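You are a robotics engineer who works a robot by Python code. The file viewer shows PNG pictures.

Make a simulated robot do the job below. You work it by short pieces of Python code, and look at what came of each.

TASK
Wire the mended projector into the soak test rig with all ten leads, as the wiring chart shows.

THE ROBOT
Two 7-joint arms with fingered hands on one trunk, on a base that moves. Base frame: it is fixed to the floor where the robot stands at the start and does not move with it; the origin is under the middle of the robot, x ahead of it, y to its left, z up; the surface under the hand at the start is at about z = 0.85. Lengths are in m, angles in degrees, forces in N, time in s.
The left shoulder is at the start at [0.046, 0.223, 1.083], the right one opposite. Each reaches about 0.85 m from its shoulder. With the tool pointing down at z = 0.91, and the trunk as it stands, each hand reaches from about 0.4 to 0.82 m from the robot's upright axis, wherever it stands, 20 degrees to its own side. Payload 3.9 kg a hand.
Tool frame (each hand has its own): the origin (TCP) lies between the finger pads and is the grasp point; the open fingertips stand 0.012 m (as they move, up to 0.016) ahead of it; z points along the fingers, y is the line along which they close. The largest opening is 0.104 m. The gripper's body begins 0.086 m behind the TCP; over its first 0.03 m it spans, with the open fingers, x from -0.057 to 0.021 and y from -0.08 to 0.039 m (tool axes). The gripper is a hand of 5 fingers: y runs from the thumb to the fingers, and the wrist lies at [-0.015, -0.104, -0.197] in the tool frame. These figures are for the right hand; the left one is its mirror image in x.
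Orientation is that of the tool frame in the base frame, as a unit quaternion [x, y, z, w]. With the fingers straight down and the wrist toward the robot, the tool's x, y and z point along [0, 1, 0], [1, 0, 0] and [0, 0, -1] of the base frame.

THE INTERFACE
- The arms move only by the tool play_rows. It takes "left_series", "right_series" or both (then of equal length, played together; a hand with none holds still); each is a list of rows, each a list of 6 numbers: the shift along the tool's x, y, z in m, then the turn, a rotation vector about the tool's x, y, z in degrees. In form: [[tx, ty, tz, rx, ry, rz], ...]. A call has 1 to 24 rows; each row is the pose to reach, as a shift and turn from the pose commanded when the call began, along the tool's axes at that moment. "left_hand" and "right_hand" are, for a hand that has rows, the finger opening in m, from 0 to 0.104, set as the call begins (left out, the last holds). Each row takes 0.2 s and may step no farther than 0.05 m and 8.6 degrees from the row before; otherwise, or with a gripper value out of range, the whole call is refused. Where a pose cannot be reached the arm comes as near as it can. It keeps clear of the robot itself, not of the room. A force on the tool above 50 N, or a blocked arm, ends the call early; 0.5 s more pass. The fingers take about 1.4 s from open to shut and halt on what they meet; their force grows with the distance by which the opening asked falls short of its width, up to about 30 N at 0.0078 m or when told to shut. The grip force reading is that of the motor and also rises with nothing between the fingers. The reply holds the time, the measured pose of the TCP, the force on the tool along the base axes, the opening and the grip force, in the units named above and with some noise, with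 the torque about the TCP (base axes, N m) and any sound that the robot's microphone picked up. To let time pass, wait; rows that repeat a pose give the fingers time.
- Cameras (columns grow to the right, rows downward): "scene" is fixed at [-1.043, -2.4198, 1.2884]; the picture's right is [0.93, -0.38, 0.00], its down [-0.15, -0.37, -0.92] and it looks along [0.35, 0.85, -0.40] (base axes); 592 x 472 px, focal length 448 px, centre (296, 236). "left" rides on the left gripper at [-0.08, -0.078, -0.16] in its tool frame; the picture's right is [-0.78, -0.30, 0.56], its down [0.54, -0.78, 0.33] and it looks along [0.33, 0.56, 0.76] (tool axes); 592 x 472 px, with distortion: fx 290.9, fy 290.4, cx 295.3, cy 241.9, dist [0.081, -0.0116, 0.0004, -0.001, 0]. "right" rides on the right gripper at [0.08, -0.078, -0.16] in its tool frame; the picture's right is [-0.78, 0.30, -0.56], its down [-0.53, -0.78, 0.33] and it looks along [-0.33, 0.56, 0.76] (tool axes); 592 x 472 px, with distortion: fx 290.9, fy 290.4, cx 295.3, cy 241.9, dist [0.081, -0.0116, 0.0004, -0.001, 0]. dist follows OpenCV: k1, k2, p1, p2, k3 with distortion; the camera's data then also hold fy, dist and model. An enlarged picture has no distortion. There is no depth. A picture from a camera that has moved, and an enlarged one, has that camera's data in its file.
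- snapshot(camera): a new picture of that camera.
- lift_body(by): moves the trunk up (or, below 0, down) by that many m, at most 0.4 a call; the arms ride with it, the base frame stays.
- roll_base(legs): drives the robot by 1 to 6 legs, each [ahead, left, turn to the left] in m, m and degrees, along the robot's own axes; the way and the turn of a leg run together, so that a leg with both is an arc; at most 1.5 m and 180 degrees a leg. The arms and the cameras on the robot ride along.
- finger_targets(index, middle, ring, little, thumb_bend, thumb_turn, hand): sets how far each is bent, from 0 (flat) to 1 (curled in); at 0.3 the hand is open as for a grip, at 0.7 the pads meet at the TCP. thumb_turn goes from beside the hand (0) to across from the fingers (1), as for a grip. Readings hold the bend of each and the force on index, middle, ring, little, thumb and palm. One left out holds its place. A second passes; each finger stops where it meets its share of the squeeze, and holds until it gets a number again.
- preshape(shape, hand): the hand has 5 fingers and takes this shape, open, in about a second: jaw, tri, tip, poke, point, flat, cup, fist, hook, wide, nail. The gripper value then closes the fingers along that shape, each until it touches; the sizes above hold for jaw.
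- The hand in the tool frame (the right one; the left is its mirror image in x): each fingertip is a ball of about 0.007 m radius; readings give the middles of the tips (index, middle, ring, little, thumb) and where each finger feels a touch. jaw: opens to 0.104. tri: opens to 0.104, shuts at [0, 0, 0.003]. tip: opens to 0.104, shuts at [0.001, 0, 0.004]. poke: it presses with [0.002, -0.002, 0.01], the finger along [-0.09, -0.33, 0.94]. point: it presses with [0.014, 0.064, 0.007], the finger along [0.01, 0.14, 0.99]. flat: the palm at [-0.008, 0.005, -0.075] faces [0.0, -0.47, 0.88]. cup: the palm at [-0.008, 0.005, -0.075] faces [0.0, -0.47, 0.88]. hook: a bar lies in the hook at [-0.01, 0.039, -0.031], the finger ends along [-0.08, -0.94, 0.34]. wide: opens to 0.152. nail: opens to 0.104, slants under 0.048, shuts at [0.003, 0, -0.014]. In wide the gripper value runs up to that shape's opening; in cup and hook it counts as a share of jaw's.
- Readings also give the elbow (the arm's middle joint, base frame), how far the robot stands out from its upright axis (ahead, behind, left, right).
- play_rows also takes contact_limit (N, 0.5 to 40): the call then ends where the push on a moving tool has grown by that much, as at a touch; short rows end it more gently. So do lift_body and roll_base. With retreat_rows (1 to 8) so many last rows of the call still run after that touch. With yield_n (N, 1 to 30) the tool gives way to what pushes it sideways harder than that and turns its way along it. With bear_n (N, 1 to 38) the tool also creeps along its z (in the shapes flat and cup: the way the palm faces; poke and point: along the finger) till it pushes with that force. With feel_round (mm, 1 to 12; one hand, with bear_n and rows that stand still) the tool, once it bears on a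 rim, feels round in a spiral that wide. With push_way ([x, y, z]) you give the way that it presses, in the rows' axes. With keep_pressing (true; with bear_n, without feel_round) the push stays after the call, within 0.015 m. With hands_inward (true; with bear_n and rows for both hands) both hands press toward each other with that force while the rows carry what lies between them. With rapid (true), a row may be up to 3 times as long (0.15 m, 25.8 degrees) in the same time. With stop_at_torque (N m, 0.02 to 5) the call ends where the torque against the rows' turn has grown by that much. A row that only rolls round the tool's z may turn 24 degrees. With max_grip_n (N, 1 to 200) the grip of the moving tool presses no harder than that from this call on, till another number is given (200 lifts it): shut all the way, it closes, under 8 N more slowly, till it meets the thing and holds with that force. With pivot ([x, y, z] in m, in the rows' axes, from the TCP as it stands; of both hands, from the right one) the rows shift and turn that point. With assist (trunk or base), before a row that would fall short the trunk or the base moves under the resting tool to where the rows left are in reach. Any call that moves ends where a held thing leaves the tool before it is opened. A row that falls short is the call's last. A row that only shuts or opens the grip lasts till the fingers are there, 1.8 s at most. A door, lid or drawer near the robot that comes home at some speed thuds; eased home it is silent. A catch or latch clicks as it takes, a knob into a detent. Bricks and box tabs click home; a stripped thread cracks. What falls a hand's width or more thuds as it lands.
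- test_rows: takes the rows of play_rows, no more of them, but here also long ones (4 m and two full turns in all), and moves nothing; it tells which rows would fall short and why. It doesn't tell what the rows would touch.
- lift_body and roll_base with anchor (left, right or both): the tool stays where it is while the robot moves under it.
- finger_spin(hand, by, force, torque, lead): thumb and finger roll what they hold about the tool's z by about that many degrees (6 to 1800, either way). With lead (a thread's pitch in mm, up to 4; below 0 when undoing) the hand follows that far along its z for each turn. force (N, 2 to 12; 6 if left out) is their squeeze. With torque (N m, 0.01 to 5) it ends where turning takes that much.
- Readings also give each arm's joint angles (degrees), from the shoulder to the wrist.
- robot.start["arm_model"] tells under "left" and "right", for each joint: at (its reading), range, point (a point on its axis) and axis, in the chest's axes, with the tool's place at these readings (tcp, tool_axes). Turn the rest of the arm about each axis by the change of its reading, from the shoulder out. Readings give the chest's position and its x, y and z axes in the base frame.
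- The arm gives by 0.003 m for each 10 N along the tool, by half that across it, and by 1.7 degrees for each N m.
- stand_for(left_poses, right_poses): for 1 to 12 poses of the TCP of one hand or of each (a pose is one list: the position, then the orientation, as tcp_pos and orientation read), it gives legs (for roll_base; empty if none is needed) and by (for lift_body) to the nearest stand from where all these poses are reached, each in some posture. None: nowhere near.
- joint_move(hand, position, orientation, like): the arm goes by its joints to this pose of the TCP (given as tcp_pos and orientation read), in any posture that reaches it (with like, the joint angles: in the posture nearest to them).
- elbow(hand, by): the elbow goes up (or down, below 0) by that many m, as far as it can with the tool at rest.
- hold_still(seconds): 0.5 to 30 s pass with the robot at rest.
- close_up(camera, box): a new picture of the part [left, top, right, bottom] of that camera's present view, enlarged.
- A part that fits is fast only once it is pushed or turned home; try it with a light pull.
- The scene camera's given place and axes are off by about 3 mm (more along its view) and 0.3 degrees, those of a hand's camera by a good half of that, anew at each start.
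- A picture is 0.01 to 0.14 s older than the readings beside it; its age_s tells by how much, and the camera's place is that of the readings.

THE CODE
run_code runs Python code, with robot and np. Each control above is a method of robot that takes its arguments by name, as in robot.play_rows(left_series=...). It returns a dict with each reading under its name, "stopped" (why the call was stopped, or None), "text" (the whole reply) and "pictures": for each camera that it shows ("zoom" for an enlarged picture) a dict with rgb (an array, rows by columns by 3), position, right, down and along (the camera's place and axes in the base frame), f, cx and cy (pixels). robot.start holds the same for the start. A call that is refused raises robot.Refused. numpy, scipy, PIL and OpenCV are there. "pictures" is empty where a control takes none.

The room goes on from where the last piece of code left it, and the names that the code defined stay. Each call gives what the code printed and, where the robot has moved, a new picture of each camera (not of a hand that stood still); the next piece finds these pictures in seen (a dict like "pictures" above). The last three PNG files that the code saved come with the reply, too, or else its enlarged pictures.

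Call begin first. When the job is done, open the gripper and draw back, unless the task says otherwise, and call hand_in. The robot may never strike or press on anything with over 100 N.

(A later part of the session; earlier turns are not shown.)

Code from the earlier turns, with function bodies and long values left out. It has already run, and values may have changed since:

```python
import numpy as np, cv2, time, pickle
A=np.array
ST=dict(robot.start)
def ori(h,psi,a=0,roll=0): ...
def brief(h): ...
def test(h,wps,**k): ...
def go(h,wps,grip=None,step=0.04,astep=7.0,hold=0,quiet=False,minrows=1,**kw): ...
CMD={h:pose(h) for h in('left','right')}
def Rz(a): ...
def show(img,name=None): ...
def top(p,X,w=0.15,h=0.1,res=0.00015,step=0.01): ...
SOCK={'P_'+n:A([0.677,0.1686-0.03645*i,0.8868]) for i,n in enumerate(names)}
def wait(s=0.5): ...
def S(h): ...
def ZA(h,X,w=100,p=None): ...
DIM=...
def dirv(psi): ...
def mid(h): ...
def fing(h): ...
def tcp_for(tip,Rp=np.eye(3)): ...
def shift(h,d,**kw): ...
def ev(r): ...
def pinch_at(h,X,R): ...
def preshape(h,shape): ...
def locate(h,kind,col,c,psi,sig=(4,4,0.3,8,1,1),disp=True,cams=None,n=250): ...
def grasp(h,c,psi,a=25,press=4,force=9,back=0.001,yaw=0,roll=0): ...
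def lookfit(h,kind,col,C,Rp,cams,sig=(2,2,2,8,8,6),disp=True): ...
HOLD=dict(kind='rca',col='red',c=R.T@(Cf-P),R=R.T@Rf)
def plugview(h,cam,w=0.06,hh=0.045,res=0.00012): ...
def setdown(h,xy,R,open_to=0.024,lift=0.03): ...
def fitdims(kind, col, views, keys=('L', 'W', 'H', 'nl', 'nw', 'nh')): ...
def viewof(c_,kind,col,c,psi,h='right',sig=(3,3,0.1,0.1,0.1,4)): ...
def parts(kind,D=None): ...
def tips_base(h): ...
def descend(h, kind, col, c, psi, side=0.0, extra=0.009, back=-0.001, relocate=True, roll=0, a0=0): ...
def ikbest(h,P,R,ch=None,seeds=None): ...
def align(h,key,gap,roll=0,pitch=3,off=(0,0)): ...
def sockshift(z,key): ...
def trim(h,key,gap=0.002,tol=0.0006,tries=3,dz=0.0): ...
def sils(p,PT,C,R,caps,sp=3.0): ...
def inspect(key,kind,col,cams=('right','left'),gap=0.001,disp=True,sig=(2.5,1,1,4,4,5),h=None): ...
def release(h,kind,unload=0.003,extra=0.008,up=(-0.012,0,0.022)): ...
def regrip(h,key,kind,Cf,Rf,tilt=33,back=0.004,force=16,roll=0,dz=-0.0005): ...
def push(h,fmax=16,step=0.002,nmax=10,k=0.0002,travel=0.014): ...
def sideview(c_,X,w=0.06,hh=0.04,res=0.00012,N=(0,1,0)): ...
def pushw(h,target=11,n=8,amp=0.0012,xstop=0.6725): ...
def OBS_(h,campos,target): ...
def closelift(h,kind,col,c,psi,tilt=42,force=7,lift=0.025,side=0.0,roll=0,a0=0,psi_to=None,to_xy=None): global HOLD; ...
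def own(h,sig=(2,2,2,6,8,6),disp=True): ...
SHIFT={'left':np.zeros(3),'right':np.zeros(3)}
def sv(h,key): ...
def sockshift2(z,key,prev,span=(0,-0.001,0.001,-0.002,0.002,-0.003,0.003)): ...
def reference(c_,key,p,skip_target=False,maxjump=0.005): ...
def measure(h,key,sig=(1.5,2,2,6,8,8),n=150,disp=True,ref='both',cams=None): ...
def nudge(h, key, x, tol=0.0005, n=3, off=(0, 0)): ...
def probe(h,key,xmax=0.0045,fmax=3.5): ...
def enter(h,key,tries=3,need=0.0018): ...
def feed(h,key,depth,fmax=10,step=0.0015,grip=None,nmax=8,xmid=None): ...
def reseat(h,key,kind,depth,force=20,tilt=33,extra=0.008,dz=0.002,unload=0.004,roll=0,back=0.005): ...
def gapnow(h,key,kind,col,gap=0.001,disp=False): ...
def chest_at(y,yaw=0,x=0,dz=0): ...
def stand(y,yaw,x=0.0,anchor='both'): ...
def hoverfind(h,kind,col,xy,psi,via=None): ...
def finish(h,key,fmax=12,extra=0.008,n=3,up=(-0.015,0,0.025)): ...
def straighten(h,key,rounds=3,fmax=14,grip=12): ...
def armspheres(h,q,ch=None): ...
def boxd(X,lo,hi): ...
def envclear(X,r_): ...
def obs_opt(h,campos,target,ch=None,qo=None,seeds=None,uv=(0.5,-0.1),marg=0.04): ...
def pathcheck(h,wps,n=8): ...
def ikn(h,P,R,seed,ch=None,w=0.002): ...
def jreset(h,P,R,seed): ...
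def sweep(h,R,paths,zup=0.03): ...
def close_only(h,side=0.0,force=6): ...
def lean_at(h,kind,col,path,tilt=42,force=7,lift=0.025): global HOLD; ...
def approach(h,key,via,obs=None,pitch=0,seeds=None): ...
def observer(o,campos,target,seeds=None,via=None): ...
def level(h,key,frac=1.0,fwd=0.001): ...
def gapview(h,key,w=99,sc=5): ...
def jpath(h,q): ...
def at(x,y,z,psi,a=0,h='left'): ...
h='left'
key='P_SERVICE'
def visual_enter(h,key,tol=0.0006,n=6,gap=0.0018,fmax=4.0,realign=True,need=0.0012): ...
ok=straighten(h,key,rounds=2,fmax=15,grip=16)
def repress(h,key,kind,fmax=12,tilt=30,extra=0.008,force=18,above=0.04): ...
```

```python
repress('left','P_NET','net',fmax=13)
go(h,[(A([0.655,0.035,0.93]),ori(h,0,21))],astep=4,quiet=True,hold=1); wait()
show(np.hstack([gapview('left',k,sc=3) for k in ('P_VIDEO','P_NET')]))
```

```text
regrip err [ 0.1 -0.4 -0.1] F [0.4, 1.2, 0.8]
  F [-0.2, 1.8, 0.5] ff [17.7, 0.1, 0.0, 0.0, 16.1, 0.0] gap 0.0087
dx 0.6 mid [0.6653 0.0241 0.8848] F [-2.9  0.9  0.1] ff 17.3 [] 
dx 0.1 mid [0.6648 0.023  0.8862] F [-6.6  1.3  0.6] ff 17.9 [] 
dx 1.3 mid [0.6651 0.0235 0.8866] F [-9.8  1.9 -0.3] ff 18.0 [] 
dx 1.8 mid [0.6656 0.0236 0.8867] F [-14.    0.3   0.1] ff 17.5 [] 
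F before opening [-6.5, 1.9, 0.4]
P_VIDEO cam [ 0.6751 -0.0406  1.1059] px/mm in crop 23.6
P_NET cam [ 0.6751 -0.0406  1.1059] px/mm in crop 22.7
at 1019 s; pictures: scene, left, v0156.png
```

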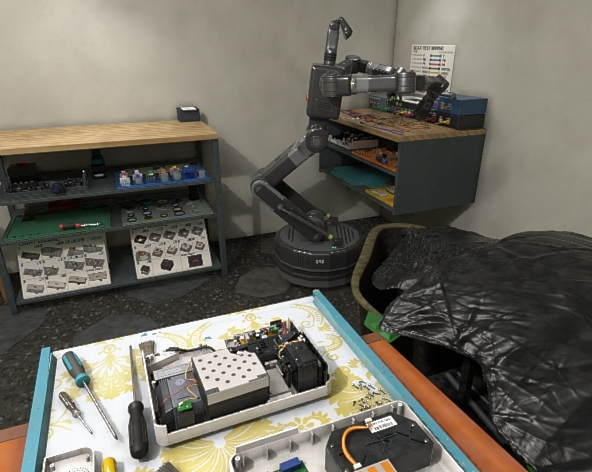

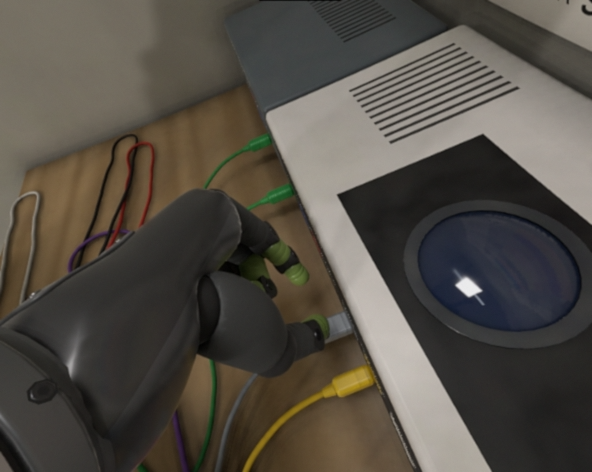

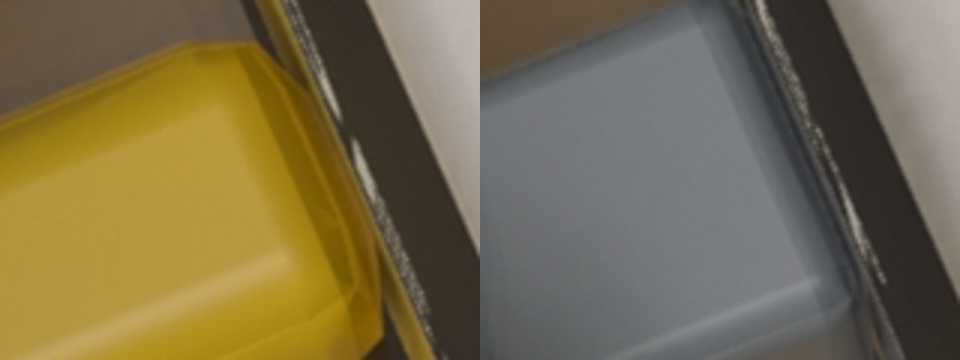

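```python
wp=[at(0.60,0.06,0.945,-10,12),at(0.53,0.13,0.935,-60,0)]
w=pathcheck(h,wp); t=test(h,wp).split('\n')[0]; assert 'every' in t
go(h,wp,hold=1); wait(); pl=S('left')
show(top(pl,A([0.5,0.08,0.853]),0.36,0.30,0.0004,0.05))
```

```text
path: env -0.028 other 0.286 ikerr 0.0 end q [ 137.  107. -115.  124. -127.   95. -114.]
!! stopped: None err 0.006 0.6
left P=[0.5357 0.1282 0.9378] F=[0.8, 0.3, 0.1] gap=0.0209 gf=0.1 q=[133.7, 105.9, -113.2, 123.8, -126.7, 93.2, -112.5]
at 1022 s; pictures: scene, left, v0157.png
```

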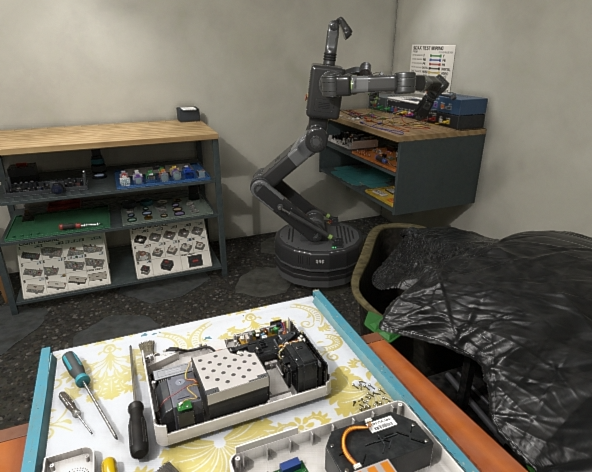

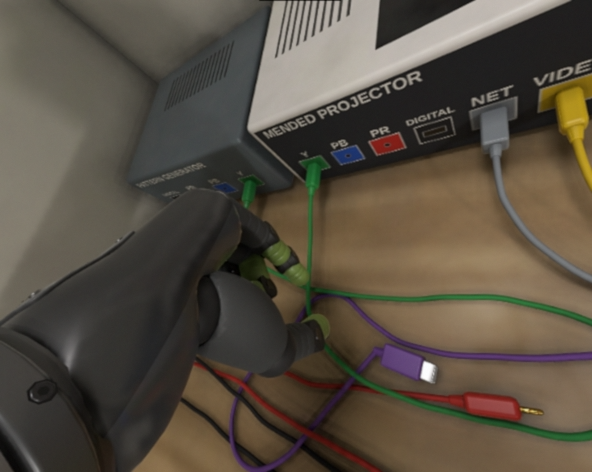

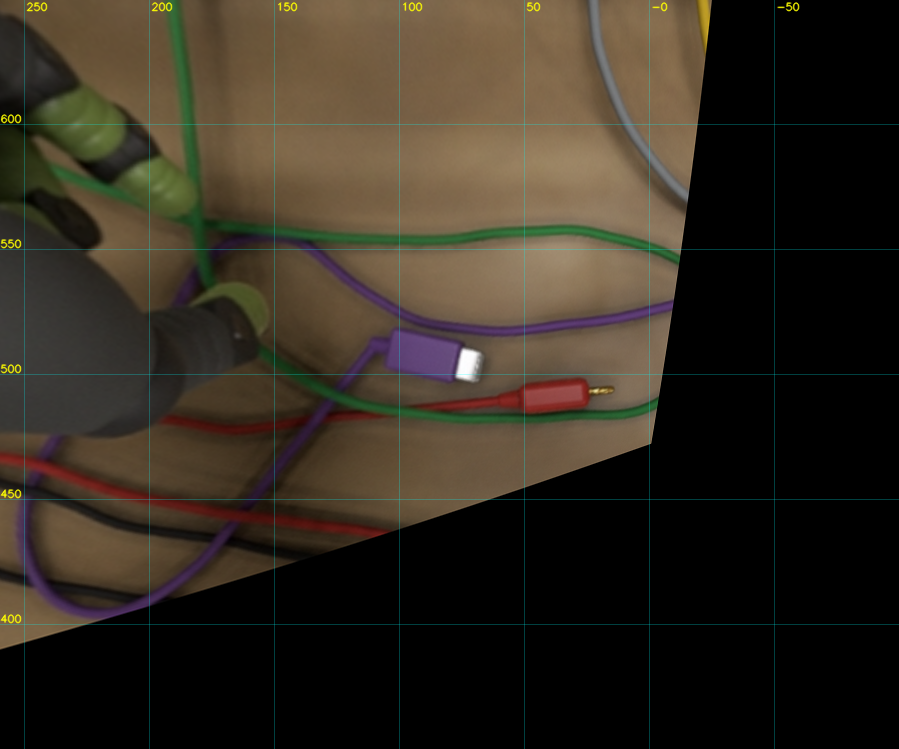

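```python
print(test(h,[at(0.51,0.095,0.90,-97),at(0.508,0.09,0.858,-100)]))
c,psi=hoverfind(h,'usb','purple',(0.508,0.09),-100); print(ST['left_elbow'])
```

```text
every row is in reach
left fingertips at the last pose, as now bent (base frame): [[0.526, 0.087, 0.858], [0.506, 0.1, 0.909], [0.505, 0.116, 0.917], [0.506, 0.127, 0.924], [0.489, 0.094, 0.859]]
left P=[0.5075 0.0943 0.8925] F=[0.1, -0.3, 0.1] gap=0.0227 gf=0.1 q=[132.9, 117.4, -115.1, 125.6, -113.5, 72.0, -155.4]
plug at [0.5057 0.089  0.8568] [-102.9   -0.1    0.5] 52.4
[0.1549, 0.2725, 1.0096]
at 1024 s; pictures: scene, left, v0158.png
```

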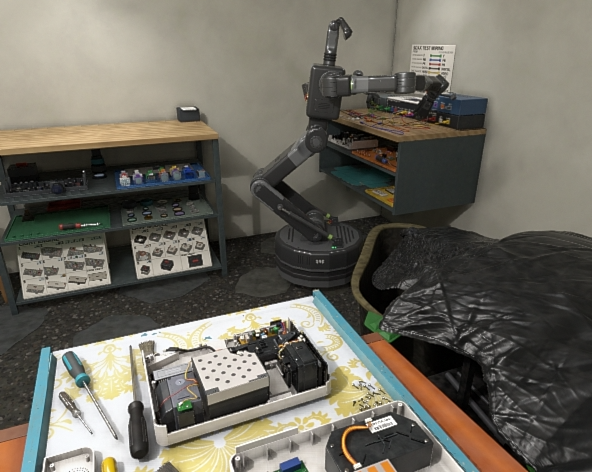

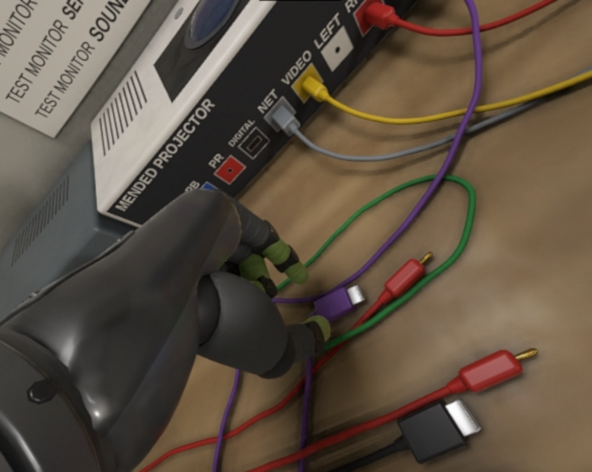

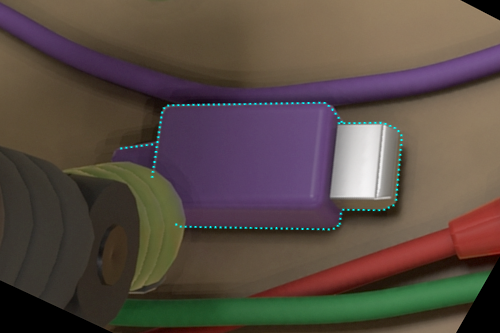

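```python
c,psi,ok=descend(h,'usb','purple',c,psi,side=0.0,extra=0.004,back=0.002); print(ok); fing(h)
wait(); a=ZA(h,c,110)['rgb']
zi,zt=[t[2] for t in tips_base(h)]
if max(zi,zt)<0.864:
    shift(h,[0,0,0.001],hold=1,quiet=True); close_only(h,force=6); wait()
show(np.hstack([a,ZA(h,c+[0,0,0.02],110)['rgb']]))
```

```text
plug at [0.5047 0.0876 0.857 ] [-102.4    0.2   -0.2] 40.5
down: index z 0.8651 thumb z 0.8650 None xy err [-0.0779 -0.3725]
False
tips tool [-0.0012  0.017   0.0029] [ 0.0001 -0.0187  0.0031] base [0.5217 0.0858 0.8651] [0.4871 0.0947 0.865 ]
touch None ff [0.1, 0.0, 0.0, 0.1, 0.0, 0.0] gap 0.0183 F [-0.3, -0.3, 2.2]
at 1028 s; pictures: scene, left, v0159.png
```

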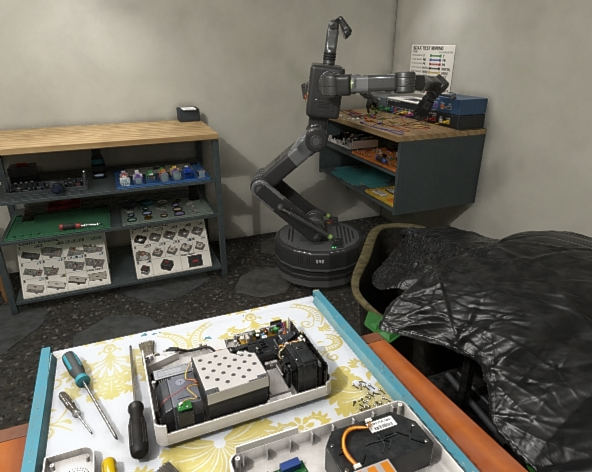

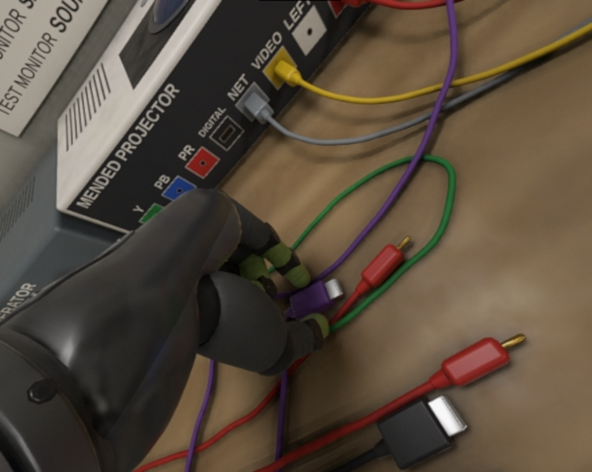

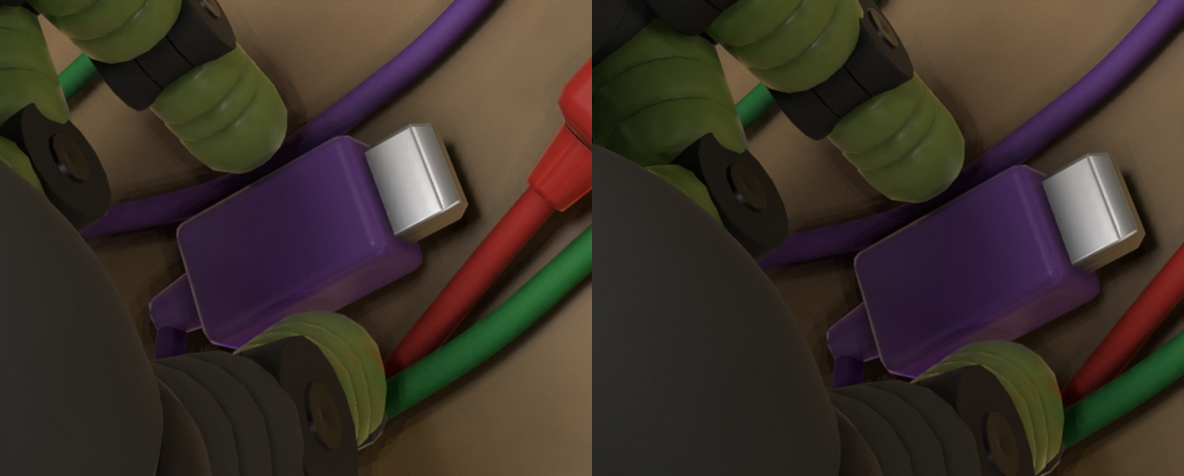

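```python
R=CMD[h][1]
shift(h,A([0,0,0.003]),hold=1,quiet=True); shift(h,R[:,1]*0.003,hold=2,quiet=True)
r=shift(h,[0,0,-0.011],step=0.002,contact_limit=4.5,quiet=True); fing(h); wait()
show(ZA(h,c,110)['rgb'])
```

```text
tips tool [-0.0012  0.017   0.0029] [-0.0002 -0.0184  0.0033] base [0.5238 0.0839 0.8613] [0.4895 0.0924 0.861 ]
touch None ff [0.1, 0.0, 0.0, 0.0, 0.1, 0.0] gap 0.0188 F [0.8, 0.3, 2.3]
at 1032 s; pictures: scene, left, v0160.png
```

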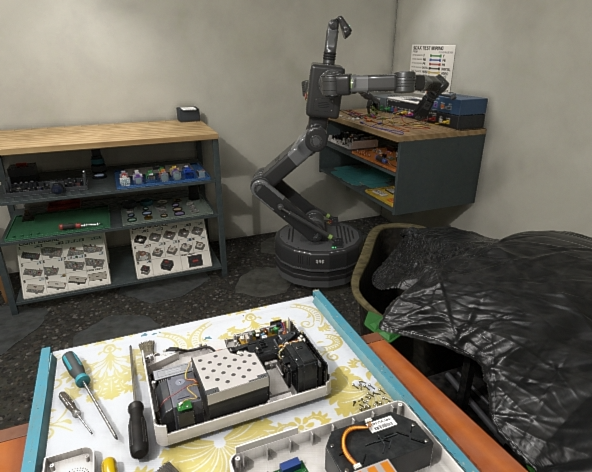

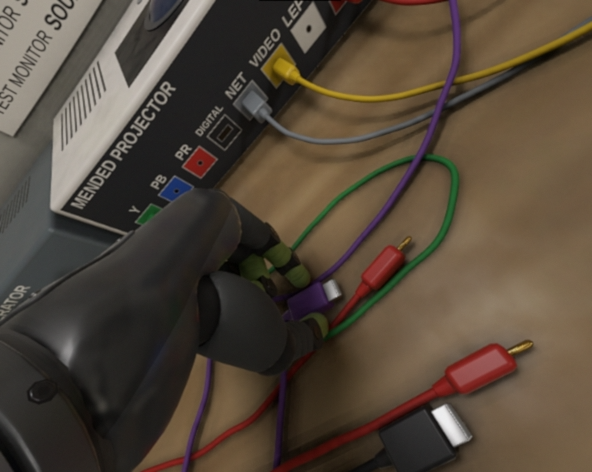

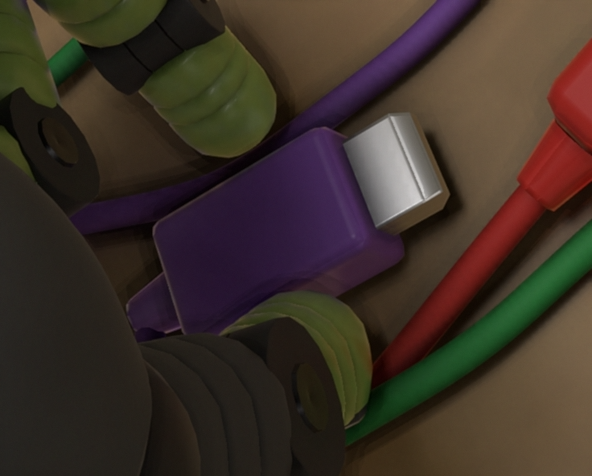

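```python
shift(h,[0,0,0.0012],hold=1,quiet=True); close_only(h,side=0.002,force=7); wait()
show(ZA(h,c+[0,0,0.025],110)['rgb'])
```

```text
tips tool [-0.0013  0.013   0.0043] [ 0.     -0.0153  0.0025] base [0.5193 0.0856 0.8593] [0.4919 0.093  0.8611]
touch [[-0.0001, 0.0063, 0.004], None, None, None, [0.0004, -0.0098, 0.0021]] ff [4.5, 0.0, 0.0, 0.1, 4.6, 0.0] gap 0.0118 F [-0.2, -0.9, -0.6]
tips tool [-0.0008  0.0114  0.004 ] [ 0.     -0.0153  0.0025] base [0.5163 0.0871 0.885 ] [0.4904 0.0936 0.8865]
touch [[-0.0014, 0.0064, 0.0047], None, None, None, [0.0003, -0.0107, 0.0024]] ff [7.7, 0.0, 0.0, 0.0, 7.7, 0.0] gap 0.0105 F [0.0, 0.2, 0.3]
at 1036 s; pictures: scene, left, v0161.png
```

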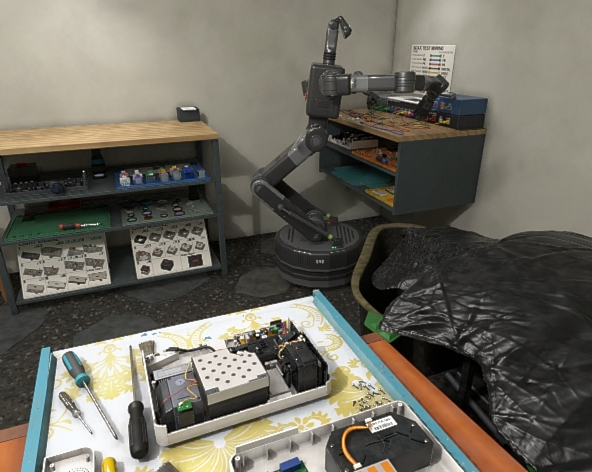

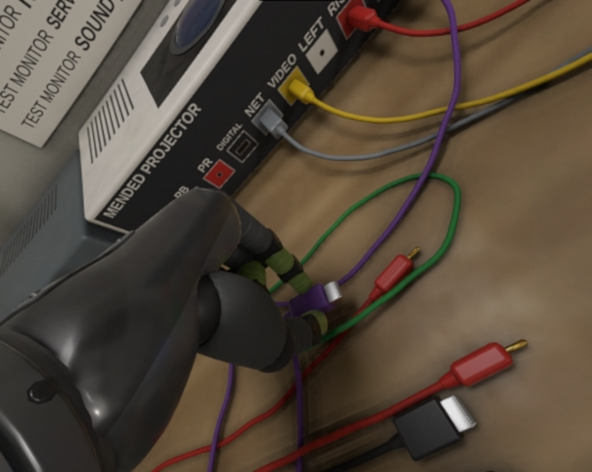

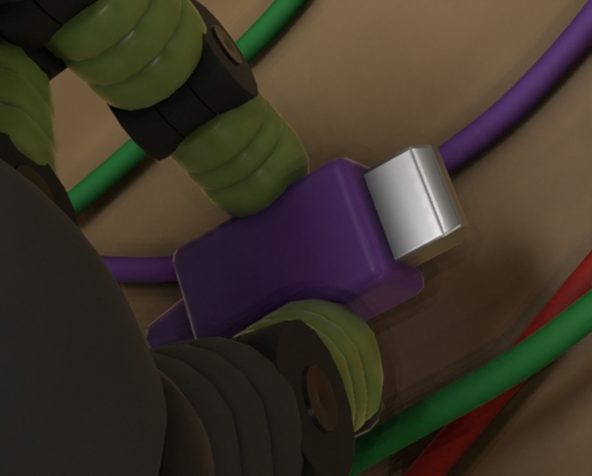

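```python
key='M_SERVICE'
P,R,q=obs_opt('right',[0.56,-0.68,1.04],SOCK[key]+[-0.02,0,0],qo=A([109,13,-110,66,-108,110,-10.]),seeds=[[85.6, 35, -86.7, 90.0, -64.6, 62.7, -57.4]])
w=pathcheck('right',[(P,R)]); t=test('right',[(P,R)]).split('\n')[0]; assert 'every' in t and w[0]>0 and w[1]>0.02
go('right',[(P,R)],hold=1); print(ST['right_elbow'])
for p in [(0.515,0.04,0.895,-85),(0.52,-0.03,0.90,-78),(0.53,-0.10,0.905,-72),(0.55,-0.17,0.905,-60)]:
    wp=[at(*p)]; t=test(h,wp).split('\n')[0]; assert 'every' in t,t
    go(h,wp,step=0.012,astep=4,quiet=True,hold=1,grip=0.0,max_grip_n=8); print(ST[h+'_force'],ST[h+'_finger forces'],ST[h+'_finger_gap'],ST[h+'_joint angles'])
    if np.linalg.norm(ST[h+'_force'])>2.5: break
wait()
```

```text
q [ 93.  25. -83.  50. -31.  84. -50.] cam [ 0.5599 -0.6799  1.04  ] img [0.43 0.02] clear 0.088 other 0.045 tcp [ 0.5369 -0.4863  1.0342]
path: env 0.036 other 0.391 ikerr 0.0 end q [ 93.  25. -83.  50. -30.  83. -50.]
right P=[ 0.5398 -0.4829  1.0333] F=[-0.1, 0.0, -0.4] gap=0.0219 gf=0.0 q=[92.8, 24.2, -82.1, 50.2, -31.2, 83.5, -49.8]
[0.1825, -0.677, 1.0896]
[-0.7, -0.2, -0.1] [8.4, 0.0, 0.0, 0.0, 8.3, 0.0] 0.009 [132.2, 104.7, -124.1, 131.2, -127.0, 76.9, -120.8]
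[0.2, -0.4, -0.2] [8.1, 0.1, 0.0, 0.1, 7.9, 0.0] 0.0082 [129.1, 85.8, -126.3, 133.0, -127.2, 82.2, -94.2]
[0.4, -0.2, -0.2] [8.0, 0.1, 0.0, 0.0, 8.0, 0.0] 0.0082 [123.1, 66.6, -121.7, 128.7, -122.1, 86.9, -75.1]
[0.3, -0.5, -0.8] [7.9, 0.0, 0.0, 0.0, 7.9, 0.1] 0.008 [113.7, 49.4, -112.9, 116.9, -116.2, 95.0, -59.6]
at 1045 s; pictures: scene, right, left
```

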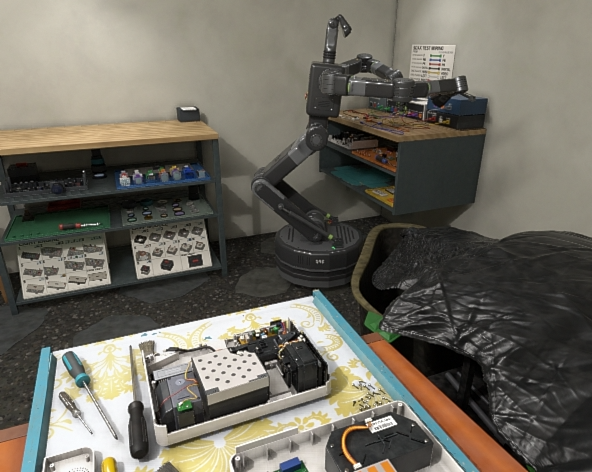

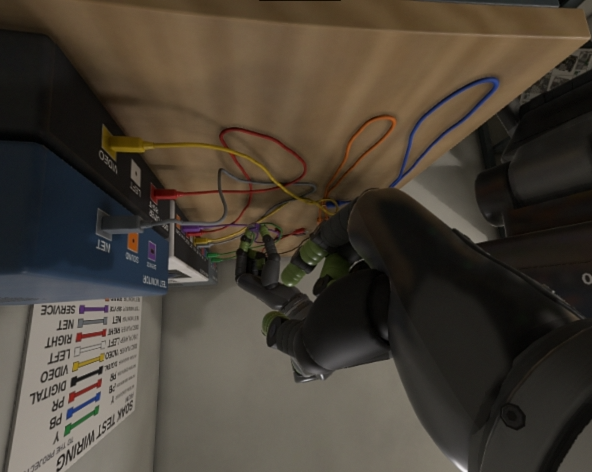

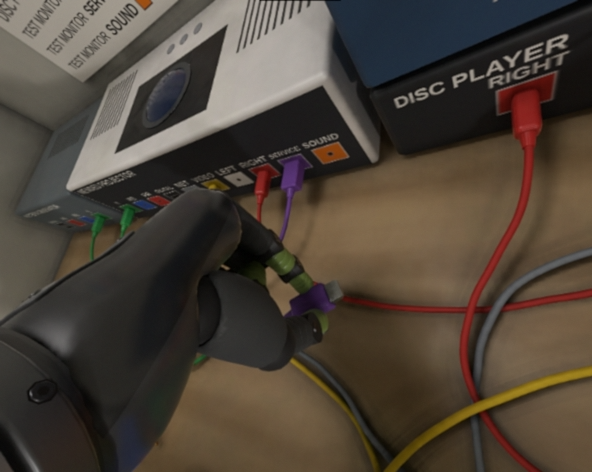

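```python
def regrip_down(h,kind,col,psi,extra=0.005,drop=0.022):
    r=shift(h,[0,0,-drop],step=0.003,contact_limit=2.0,quiet=True); print(bool(r['stopped']),tips_base(h))
    shift(h,[0,0,0.0005],grip=DIM[kind]['W']+extra,hold=3,quiet=True)
    r=shift(h,[0,0,-0.008],step=0.002,contact_limit=3.0,quiet=True); fing(h); wait()
    X=sum(tips_base(h))/2
    c,psi=locate(h,kind,col,X,psi,sig=(3,3,0.3,8,1,1),n=160); print('pinch in plug frame',(Rz(-psi)@(X-c)*1000).round(1)); return c,psi
wp=[at(0.59,-0.20,0.895,-35),at(0.612,-0.205,0.88,-12)]
t=test(h,wp+[at(0.612,-0.205,0.858,-12)]).split('\n')[0]; assert 'every' in t
go(h,wp,step=0.012,astep=4,hold=1); fing(h)
c,psi=regrip_down(h,'usb','purple',-12)
```

```text
left P=[ 0.6119 -0.2033  0.8839] F=[0.2, 0.9, -1.3] gap=0.0079 gf=8.6 q=[106.9, 27.7, -114.3, 77.4, -95.7, 105.2, -32.6]
tips tool [-0.0012  0.0107  0.0054] [ 0.0002 -0.0167  0.003 ] base [ 0.6154 -0.1931  0.8785] [ 0.6081 -0.2196  0.8809]
touch [[-0.0007, 0.0059, 0.0049], None, None, None, [-0.001, -0.0109, 0.0026]] ff [8.1, 0.0, 0.0, 0.0, 8.0, 0.0] gap 0.0079 F [0.2, 0.9, -1.3]
True (array([ 0.616 , -0.1924,  0.8613]), array([ 0.6089, -0.2179,  0.8619]))
tips tool [0.0001 0.0184 0.0034] [ 0.     -0.0189  0.0029] base [ 0.6162 -0.185   0.8577] [ 0.6083 -0.2215  0.8582]
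touch [[-0.0029, 0.0201, 0.0117], None, None, None, [-0.003, -0.0225, 0.0118]] ff [0.6, 0.1, 0.1, 0.1, 0.4, 0.0] gap 0.0207 F [-0.1, 0.0, 0.5]
plug at [ 0.6149 -0.2053  0.857 ] [-38.2   1.    0.3] 33.9
pinch in plug frame [-3.3  0.   1.5]
at 1055 s; pictures: scene, left, v0162.png
```

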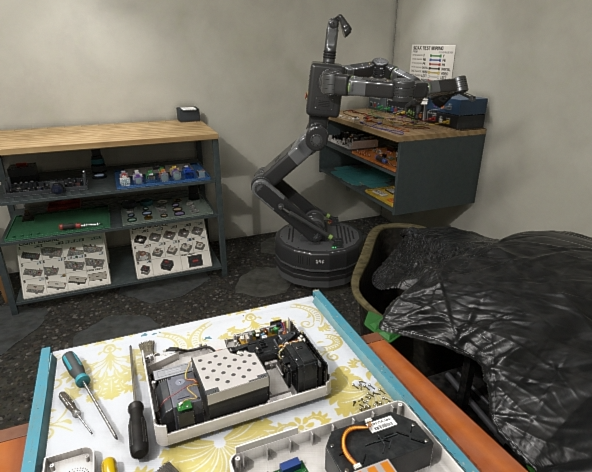

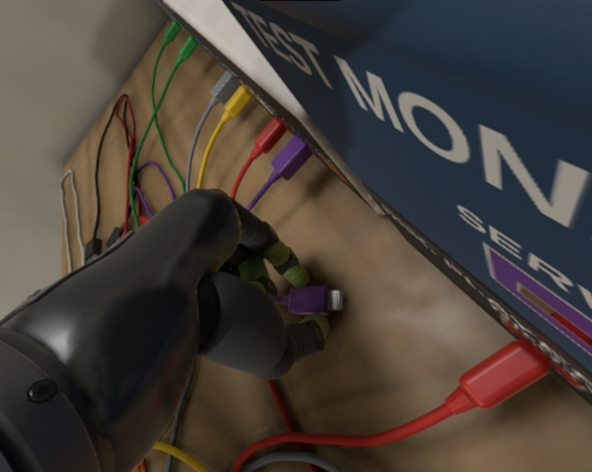

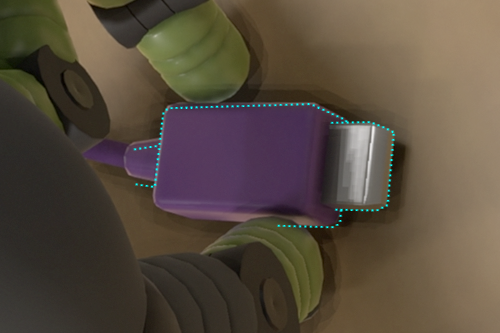

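```python
P0,R0=CMD[h]; X0=P0+R0@mid(h); R=ori(h,-36)
go(h,[(P0+[0,0,0.0015],R0),(X0+[0,0,0.0015]-R@mid(h),R)],astep=4,quiet=True,hold=1)
r=shift(h,[0,0,-0.004],step=0.002,contact_limit=3.0,quiet=True); wait()
X=sum(tips_base(h))/2; c,psi=locate(h,'usb','purple',c,-40,sig=(2,2,0.3,5,1,1),n=160); print('pinch in plug frame',(Rz(-psi)@(X-c)*1000).round(1))
```

```text
plug at [ 0.6135 -0.2048  0.8568] [-38.9   1.4   0.4] 43.7
pinch in plug frame [-4.  -0.7  3.6]
at 1058 s; pictures: scene, left, v0163.png
```

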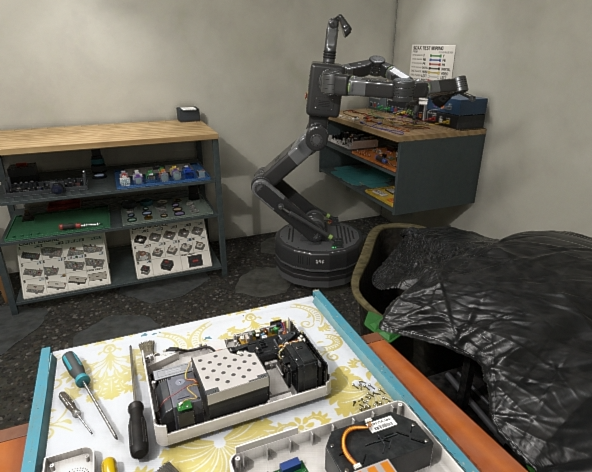

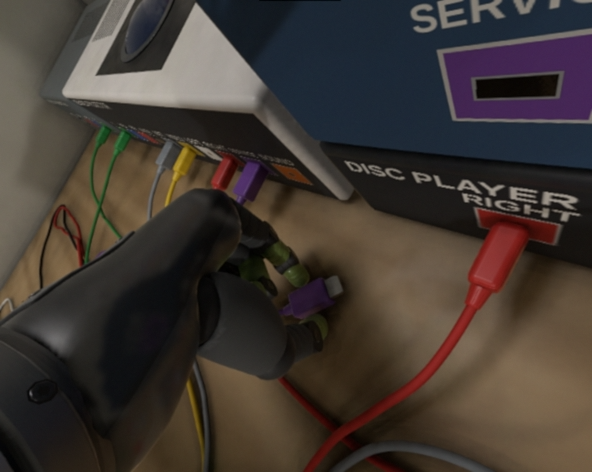

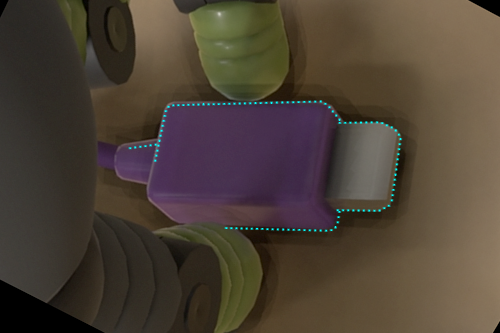

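```python
r=shift(h,[0,0,-0.004],step=0.002,contact_limit=3.0,quiet=True); print(tips_base(h))
closelift(h,'usb','purple',c,-37,tilt=45,force=11); wait(); own(h); print(brief(h))
```

```text
(array([ 0.6204, -0.1892,  0.8593]), array([ 0.5986, -0.2184,  0.8603]))
tips tool [-0.0016  0.0118  0.0036] [ 0.0003 -0.0152  0.0034] base [ 0.6186 -0.1941  0.86  ] [ 0.6013 -0.215   0.8602]
touch [[-0.0006, 0.0106, 0.008], None, None, None, [0.0001, -0.0093, 0.0033]] ff [6.9, 0.0, 0.0, 0.0, 4.0, 0.0] gap 0.0131 F [-0.3, 1.3, 2.6]
after lean F [0.6, 0.2, 1.9] [4.5, 0.0, 0.1, 0.0, 4.4, 0.1]
tips tool [-0.0021  0.0103  0.0036] [ 0.0016 -0.0124  0.0037] base [ 0.6188 -0.1959  0.8849] [ 0.6031 -0.2125  0.8823]
touch [[-0.0016, 0.0066, 0.0049], None, None, None, [-0.0003, -0.0095, 0.003]] ff [10.7, 0.0, 0.0, 0.0, 10.7, 0.0] gap 0.0066 F [0.7, -0.1, -0.2]
in hand: pinch in plug frame mm [-2.3  0.8  2.4] ypr [-45.9  11.9   5.9] rel tilt 32.5 75.5
left P=[ 0.6095 -0.2018  0.8861] F=[-0.3, -1.1, -0.5] gap=0.0066 gf=11.1 q=[103.9, 48.6, -120.3, 119.4, -150.0, 87.9, -3.8]
at 1066 s; pictures: scene, left, v0164.png
```

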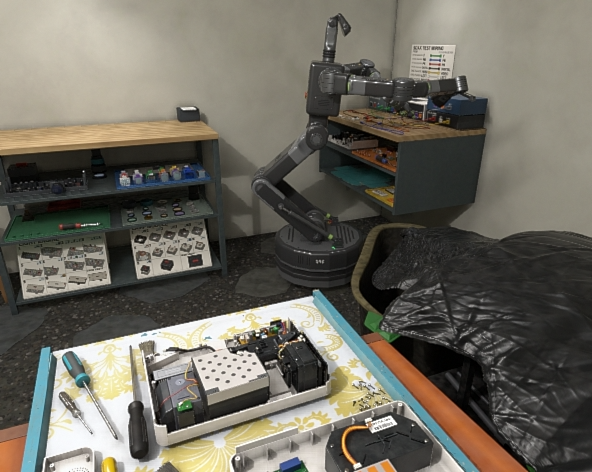

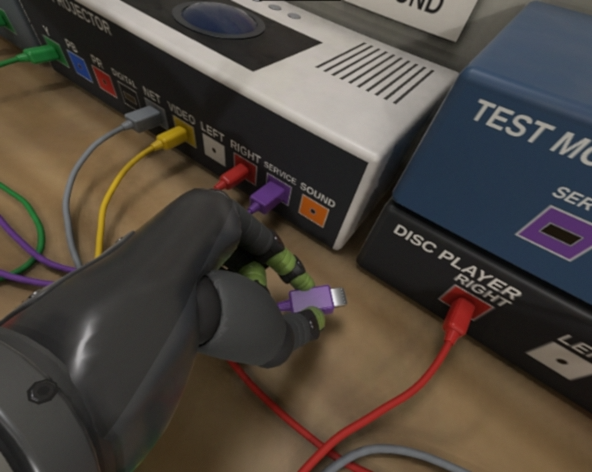

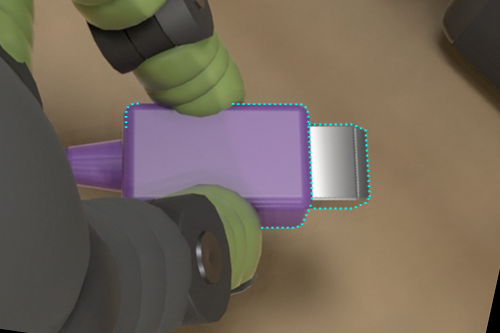

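```python
m=mid(h); X=sum(tips_base(h))/2
shift(h,[0,0,-0.018],step=0.006,quiet=True,grip=0.0,max_grip_n=5)
wp=[at(0.610,-0.204,0.8645,-40,a) for a in (30,15,0)]
go(h,wp,astep=4,hold=1,quiet=True); fing(h)
c,psi=regrip_down(h,'usb','purple',-42,extra=0.008,drop=0.006)
```

```text
tips tool [-0.0004  0.01    0.0039] [ 0.0009 -0.0142  0.0035] base [ 0.6189 -0.1942  0.8635] [ 0.6022 -0.2118  0.8637]
touch [[-0.0006, 0.0074, 0.0043], None, None, None, [0.0017, -0.0102, 0.0027]] ff [5.6, 0.1, 0.1, 0.0, 5.6, 0.0] gap 0.0091 F [-0.2, -0.7, 1.1]
True (array([ 0.6184, -0.1961,  0.8632]), array([ 0.6007, -0.2118,  0.863 ]))
tips tool [-0.0006  0.0183  0.0043] [ 0.0008 -0.02    0.0027] base [ 0.6246 -0.1884  0.8576] [ 0.5988 -0.2167  0.859 ]
touch [[-0.0026, 0.0209, 0.0115], None, None, None, None] ff [0.8, 0.1, 0.0, 0.1, 0.4, 0.1] gap 0.025 F [-0.1, -0.1, -0.1]
plug at [ 0.6119 -0.2057  0.8571] [-51.8  -1.8   0.7] 42.9
pinch in plug frame [-1.8  1.1  1. ]
at 1075 s; pictures: scene, left, v0165.png
```

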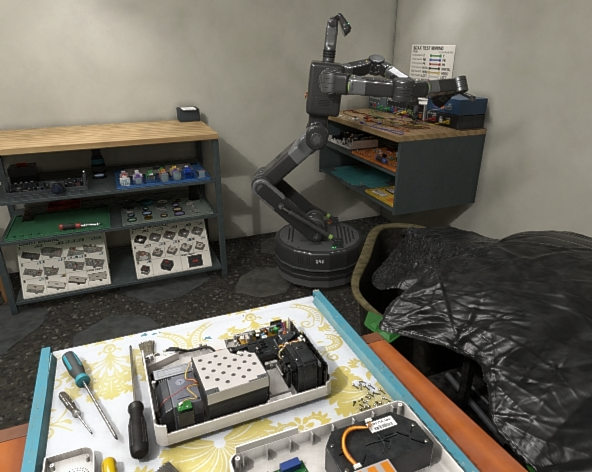

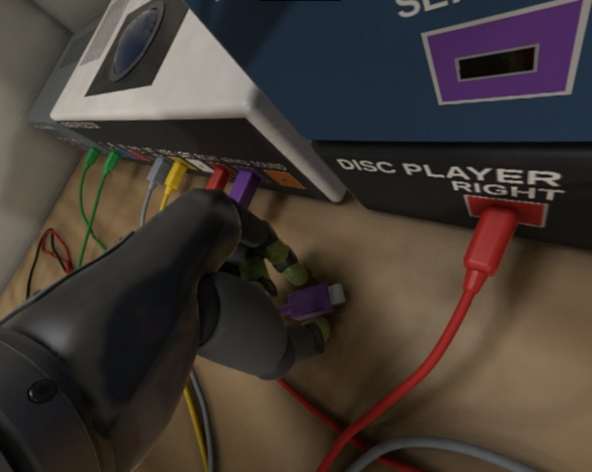

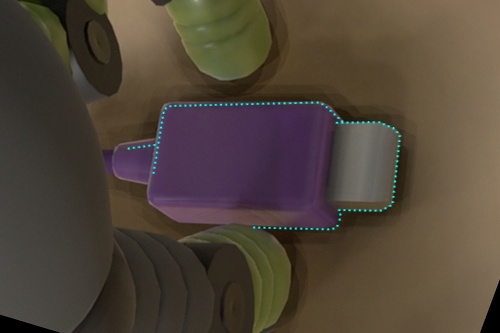

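```python
P0,R0=CMD[h]; X0=P0+R0@mid(h)-dirv(-50)*0.001; R=ori(h,-49)
go(h,[(P0+[0,0,0.001],R0),(X0+[0,0,0.001]-R@mid(h),R)],astep=4,quiet=True,hold=1)
for i in range(4):
    shift(h,[0,0,-0.001],hold=2,quiet=True); print(tips_base(h),ST[h+'_force'],ST[h+'_finger forces'])
    if ST[h+'_force'][2]>2.0: break
closelift(h,'usb','purple',c,-49,tilt=42,force=9); wait(); own(h); print(brief(h))
```

```text
(array([ 0.6251, -0.1897,  0.8579]), array([ 0.595 , -0.2157,  0.8593])) [0.5, -0.7, 1.1] [0.7, 0.0, 0.1, 0.0, 0.0, 0.0]
(array([ 0.6251, -0.1895,  0.8576]), array([ 0.595 , -0.2155,  0.859 ])) [0.2, 0.6, 2.7] [2.5, 0.0, 0.0, 0.0, 0.0, 0.1]
tips tool [0.0003 0.0152 0.0043] [ 0.0003 -0.0145  0.0033] base [ 0.6226 -0.1906  0.8583] [ 0.6003 -0.2102  0.8593]
touch [[-0.0022, 0.0144, 0.0099], None, None, None, [0.0003, -0.0069, 0.0031]] ff [8.4, 0.1, 0.0, 0.0, 2.9, 0.0] gap 0.0117 F [2.5, 1.8, 4.7]
after lean F [0.7, -0.9, 0.9] [5.7, 0.0, 0.0, 0.0, 5.0, 0.0]
tips tool [-0.0005  0.0143  0.0049] [-0.0008 -0.0121  0.0027] base [ 0.6232 -0.193   0.8842] [ 0.6024 -0.2094  0.8862]
touch [[0.0, 0.01, 0.0048], None, None, None, [-0.0008, -0.0073, 0.0035]] ff [9.5, 0.0, 0.1, 0.0, 9.4, 0.0] gap 0.0079 F [-0.1, -0.2, -0.3]
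in hand: pinch in plug frame mm [-2.3  1.4  3. ] ypr [-49.8  16.1   3.3] rel tilt 25.5 86.4
left P=[ 0.6095 -0.1994  0.8872] F=[-0.2, 0.1, -0.7] gap=0.0079 gf=8.8 q=[106.0, 55.8, -120.0, 121.3, -151.6, 76.2, -17.4]
at 1085 s; pictures: scene, left, v0166.png
```

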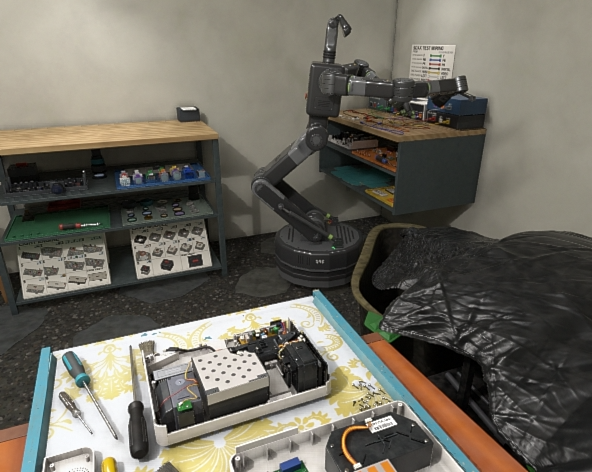

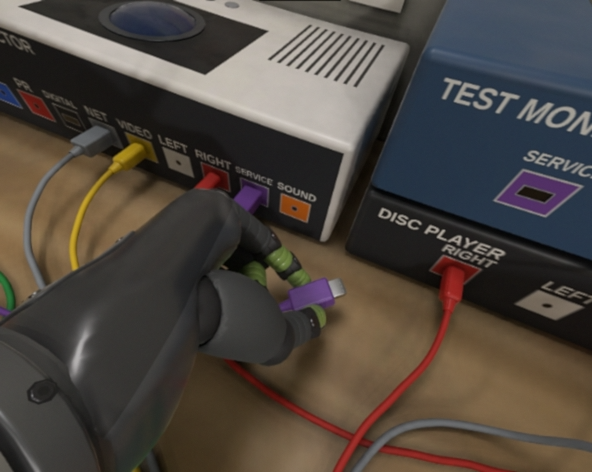

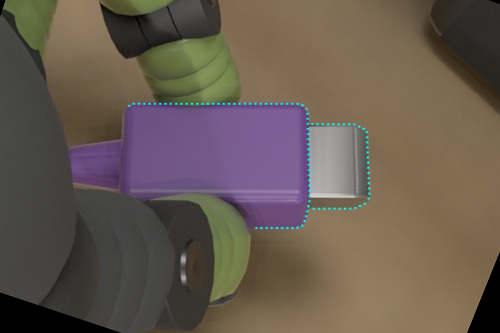

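```python
key='M_SERVICE'
shift(h,[0,0,0.005],grip=0.0,max_grip_n=12,quiet=True)
via=[((0.615,-0.235,0.92),-30),((0.64,-0.275,0.958),-10)]
wp=[tcp_for(p,Rz(a)) for p,a in via]+[tcp_for(SOCK[key]+[-0.02,0,0])]
w=pathcheck(h,wp); print(test(h,wp+[tcp_for(SOCK[key]+[0.012,0,0])]))
assert w[1]>0.015
approach(h,key,via=via,obs=None); print(ST['left_elbow'])
```

```text
path: env -0.014 other 0.058 ikerr 0.0 end q [ 108.   16. -106.   69. -104.  111.   -9.]
every row is in reach
left fingertips at the last pose, as now bent (base frame): [[0.67, -0.277, 0.96], [0.636, -0.291, 1.015], [0.618, -0.293, 1.013], [0.605, -0.294, 1.013], [0.671, -0.303, 0.963]]
left P=[ 0.6356 -0.2902  0.9637] F=[0.6, -0.2, 0.4] gap=0.0095 gf=11.9 q=[110.2, 15.2, -111.0, 69.7, -100.2, 107.7, -7.8]
tips tool [-0.0005  0.0143  0.0049] [-0.0008 -0.0121  0.0027] base [ 0.6379 -0.2762  0.9586] [ 0.6377 -0.3024  0.9624]
touch [[0.0004, 0.0098, 0.0037], None, None, None, [-0.0011, -0.0066, 0.0031]] ff [12.7, 0.0, 0.0, 0.0, 12.3, 0.0] gap 0.0095 F [0.6, -0.2, 0.4]
tip-sock [-17.99   0.29   0.85] ypr [-1.   2.8 -7.1] score 134 moved [ 1.  -0.6  0.5] shifts [[0.2, -2.1, -0.5], [-1.4, -0.1, -2.6]]
servo err mm [-0.22 -0.17  0.24] F [-0.2, 1.3, 0.0]
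tip-sock [-8.04 -0.33  0.94] ypr [ 0.8 -0.1 -0.2] score 104 moved [ 1.1 -0.8  0.8] shifts [[0.0, -1.6, -0.3], [-1.4, -0.1, -2.6]]
[0.4272, -0.1396, 1.1807]
at 1093 s; pictures: scene, left, v0167.png
```

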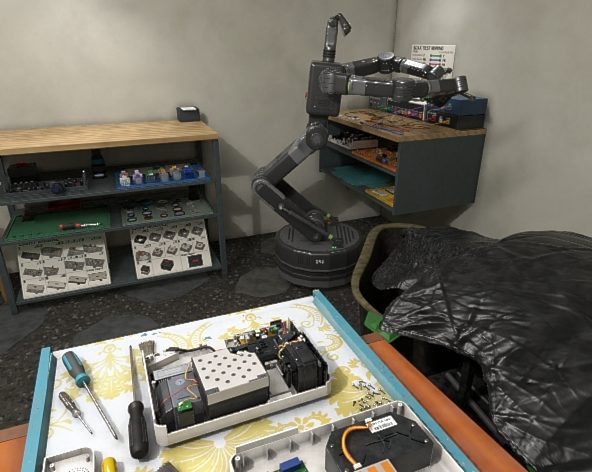

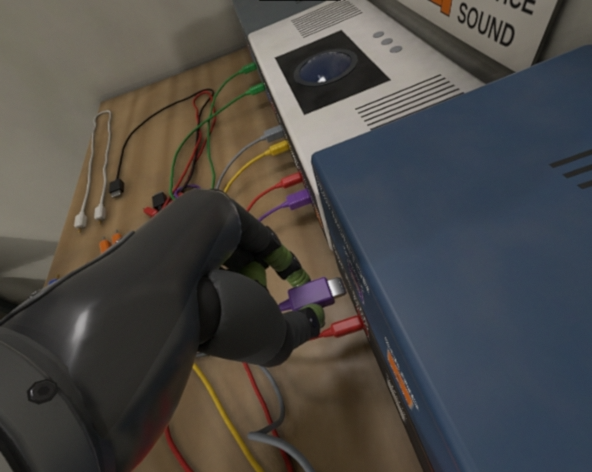

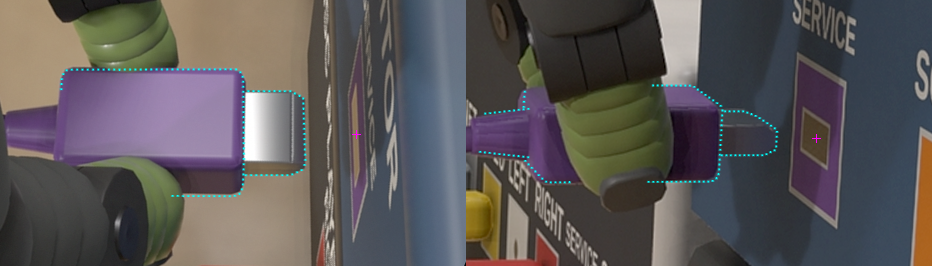

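```python
print(visual_enter(h,key))
```

```text
tip-sock [-8.05 -0.35  0.92] ypr [ 0.8 -0.1 -0.1] score 104 moved [-0. -0. -0.] shifts [[0.1, -1.7, -0.3], [-1.4, -0.1, -2.6]]
right keeps old shift
tip-sock [-2.53 -0.05  1.43] ypr [ 0.1  0.2 -1. ] score 96 moved [-0.4  1.5 -0.3] shifts [[0.3, -1.5, -0.2], [-1.4, -0.1, -2.6]]
right keeps old shift
tip-sock [-1.66 -0.66  0.26] ypr [ 0.1  0.3 -0.8] score 101 moved [-0.6 -1.  -0. ] shifts [[0.3, -1.8, -0.3], [-1.4, -0.1, -2.6]]
right keeps old shift
tip-sock [-1.39  1.27 -0.14] ypr [-0.2  0.2 -1.2] score 97 moved [-0.4  0.6  0.3] shifts [[1.0, -2.0, -0.3], [-1.4, -0.1, -2.6]]
right keeps old shift
tip-sock [-1.62  0.34 -0.27] ypr [ 1.3 -0.   0.3] score 102 moved [-0.3 -0.5  0.9] shifts [[-0.3, -1.1, -0.2], [-1.4, -0.1, -2.6]]
  probe [-2.7 -0.8  0. ] F [-0.5  0.7 -0.3]
  probe [-0.8  1.4 -0.1] F [-1.1  0.5 -0.7]
  probe [ 1.5 -0.8  0.2] F [-0.8  1.3  0.1]
  probe [1.5 0.9 0.8] F [-3.1  1.  -0.8]
  probe [ 3.  -0.6  0.4] F [-3.7  1.  -0.7]
  probe [3.7 0.2 1.1] F [-6.5  1.1  0.8]
left keeps old shift
right keeps old shift
tip-sock [ 2.79 -0.41  0.89] ypr [-0.9 -0.6 -0.9] score 96 moved [-0.9  0.2 -0.1] shifts [[-0.3, -1.1, -0.2], [-1.4, -0.1, -2.6]]
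True
at 1102 s; pictures: scene, left, v0168.png
```

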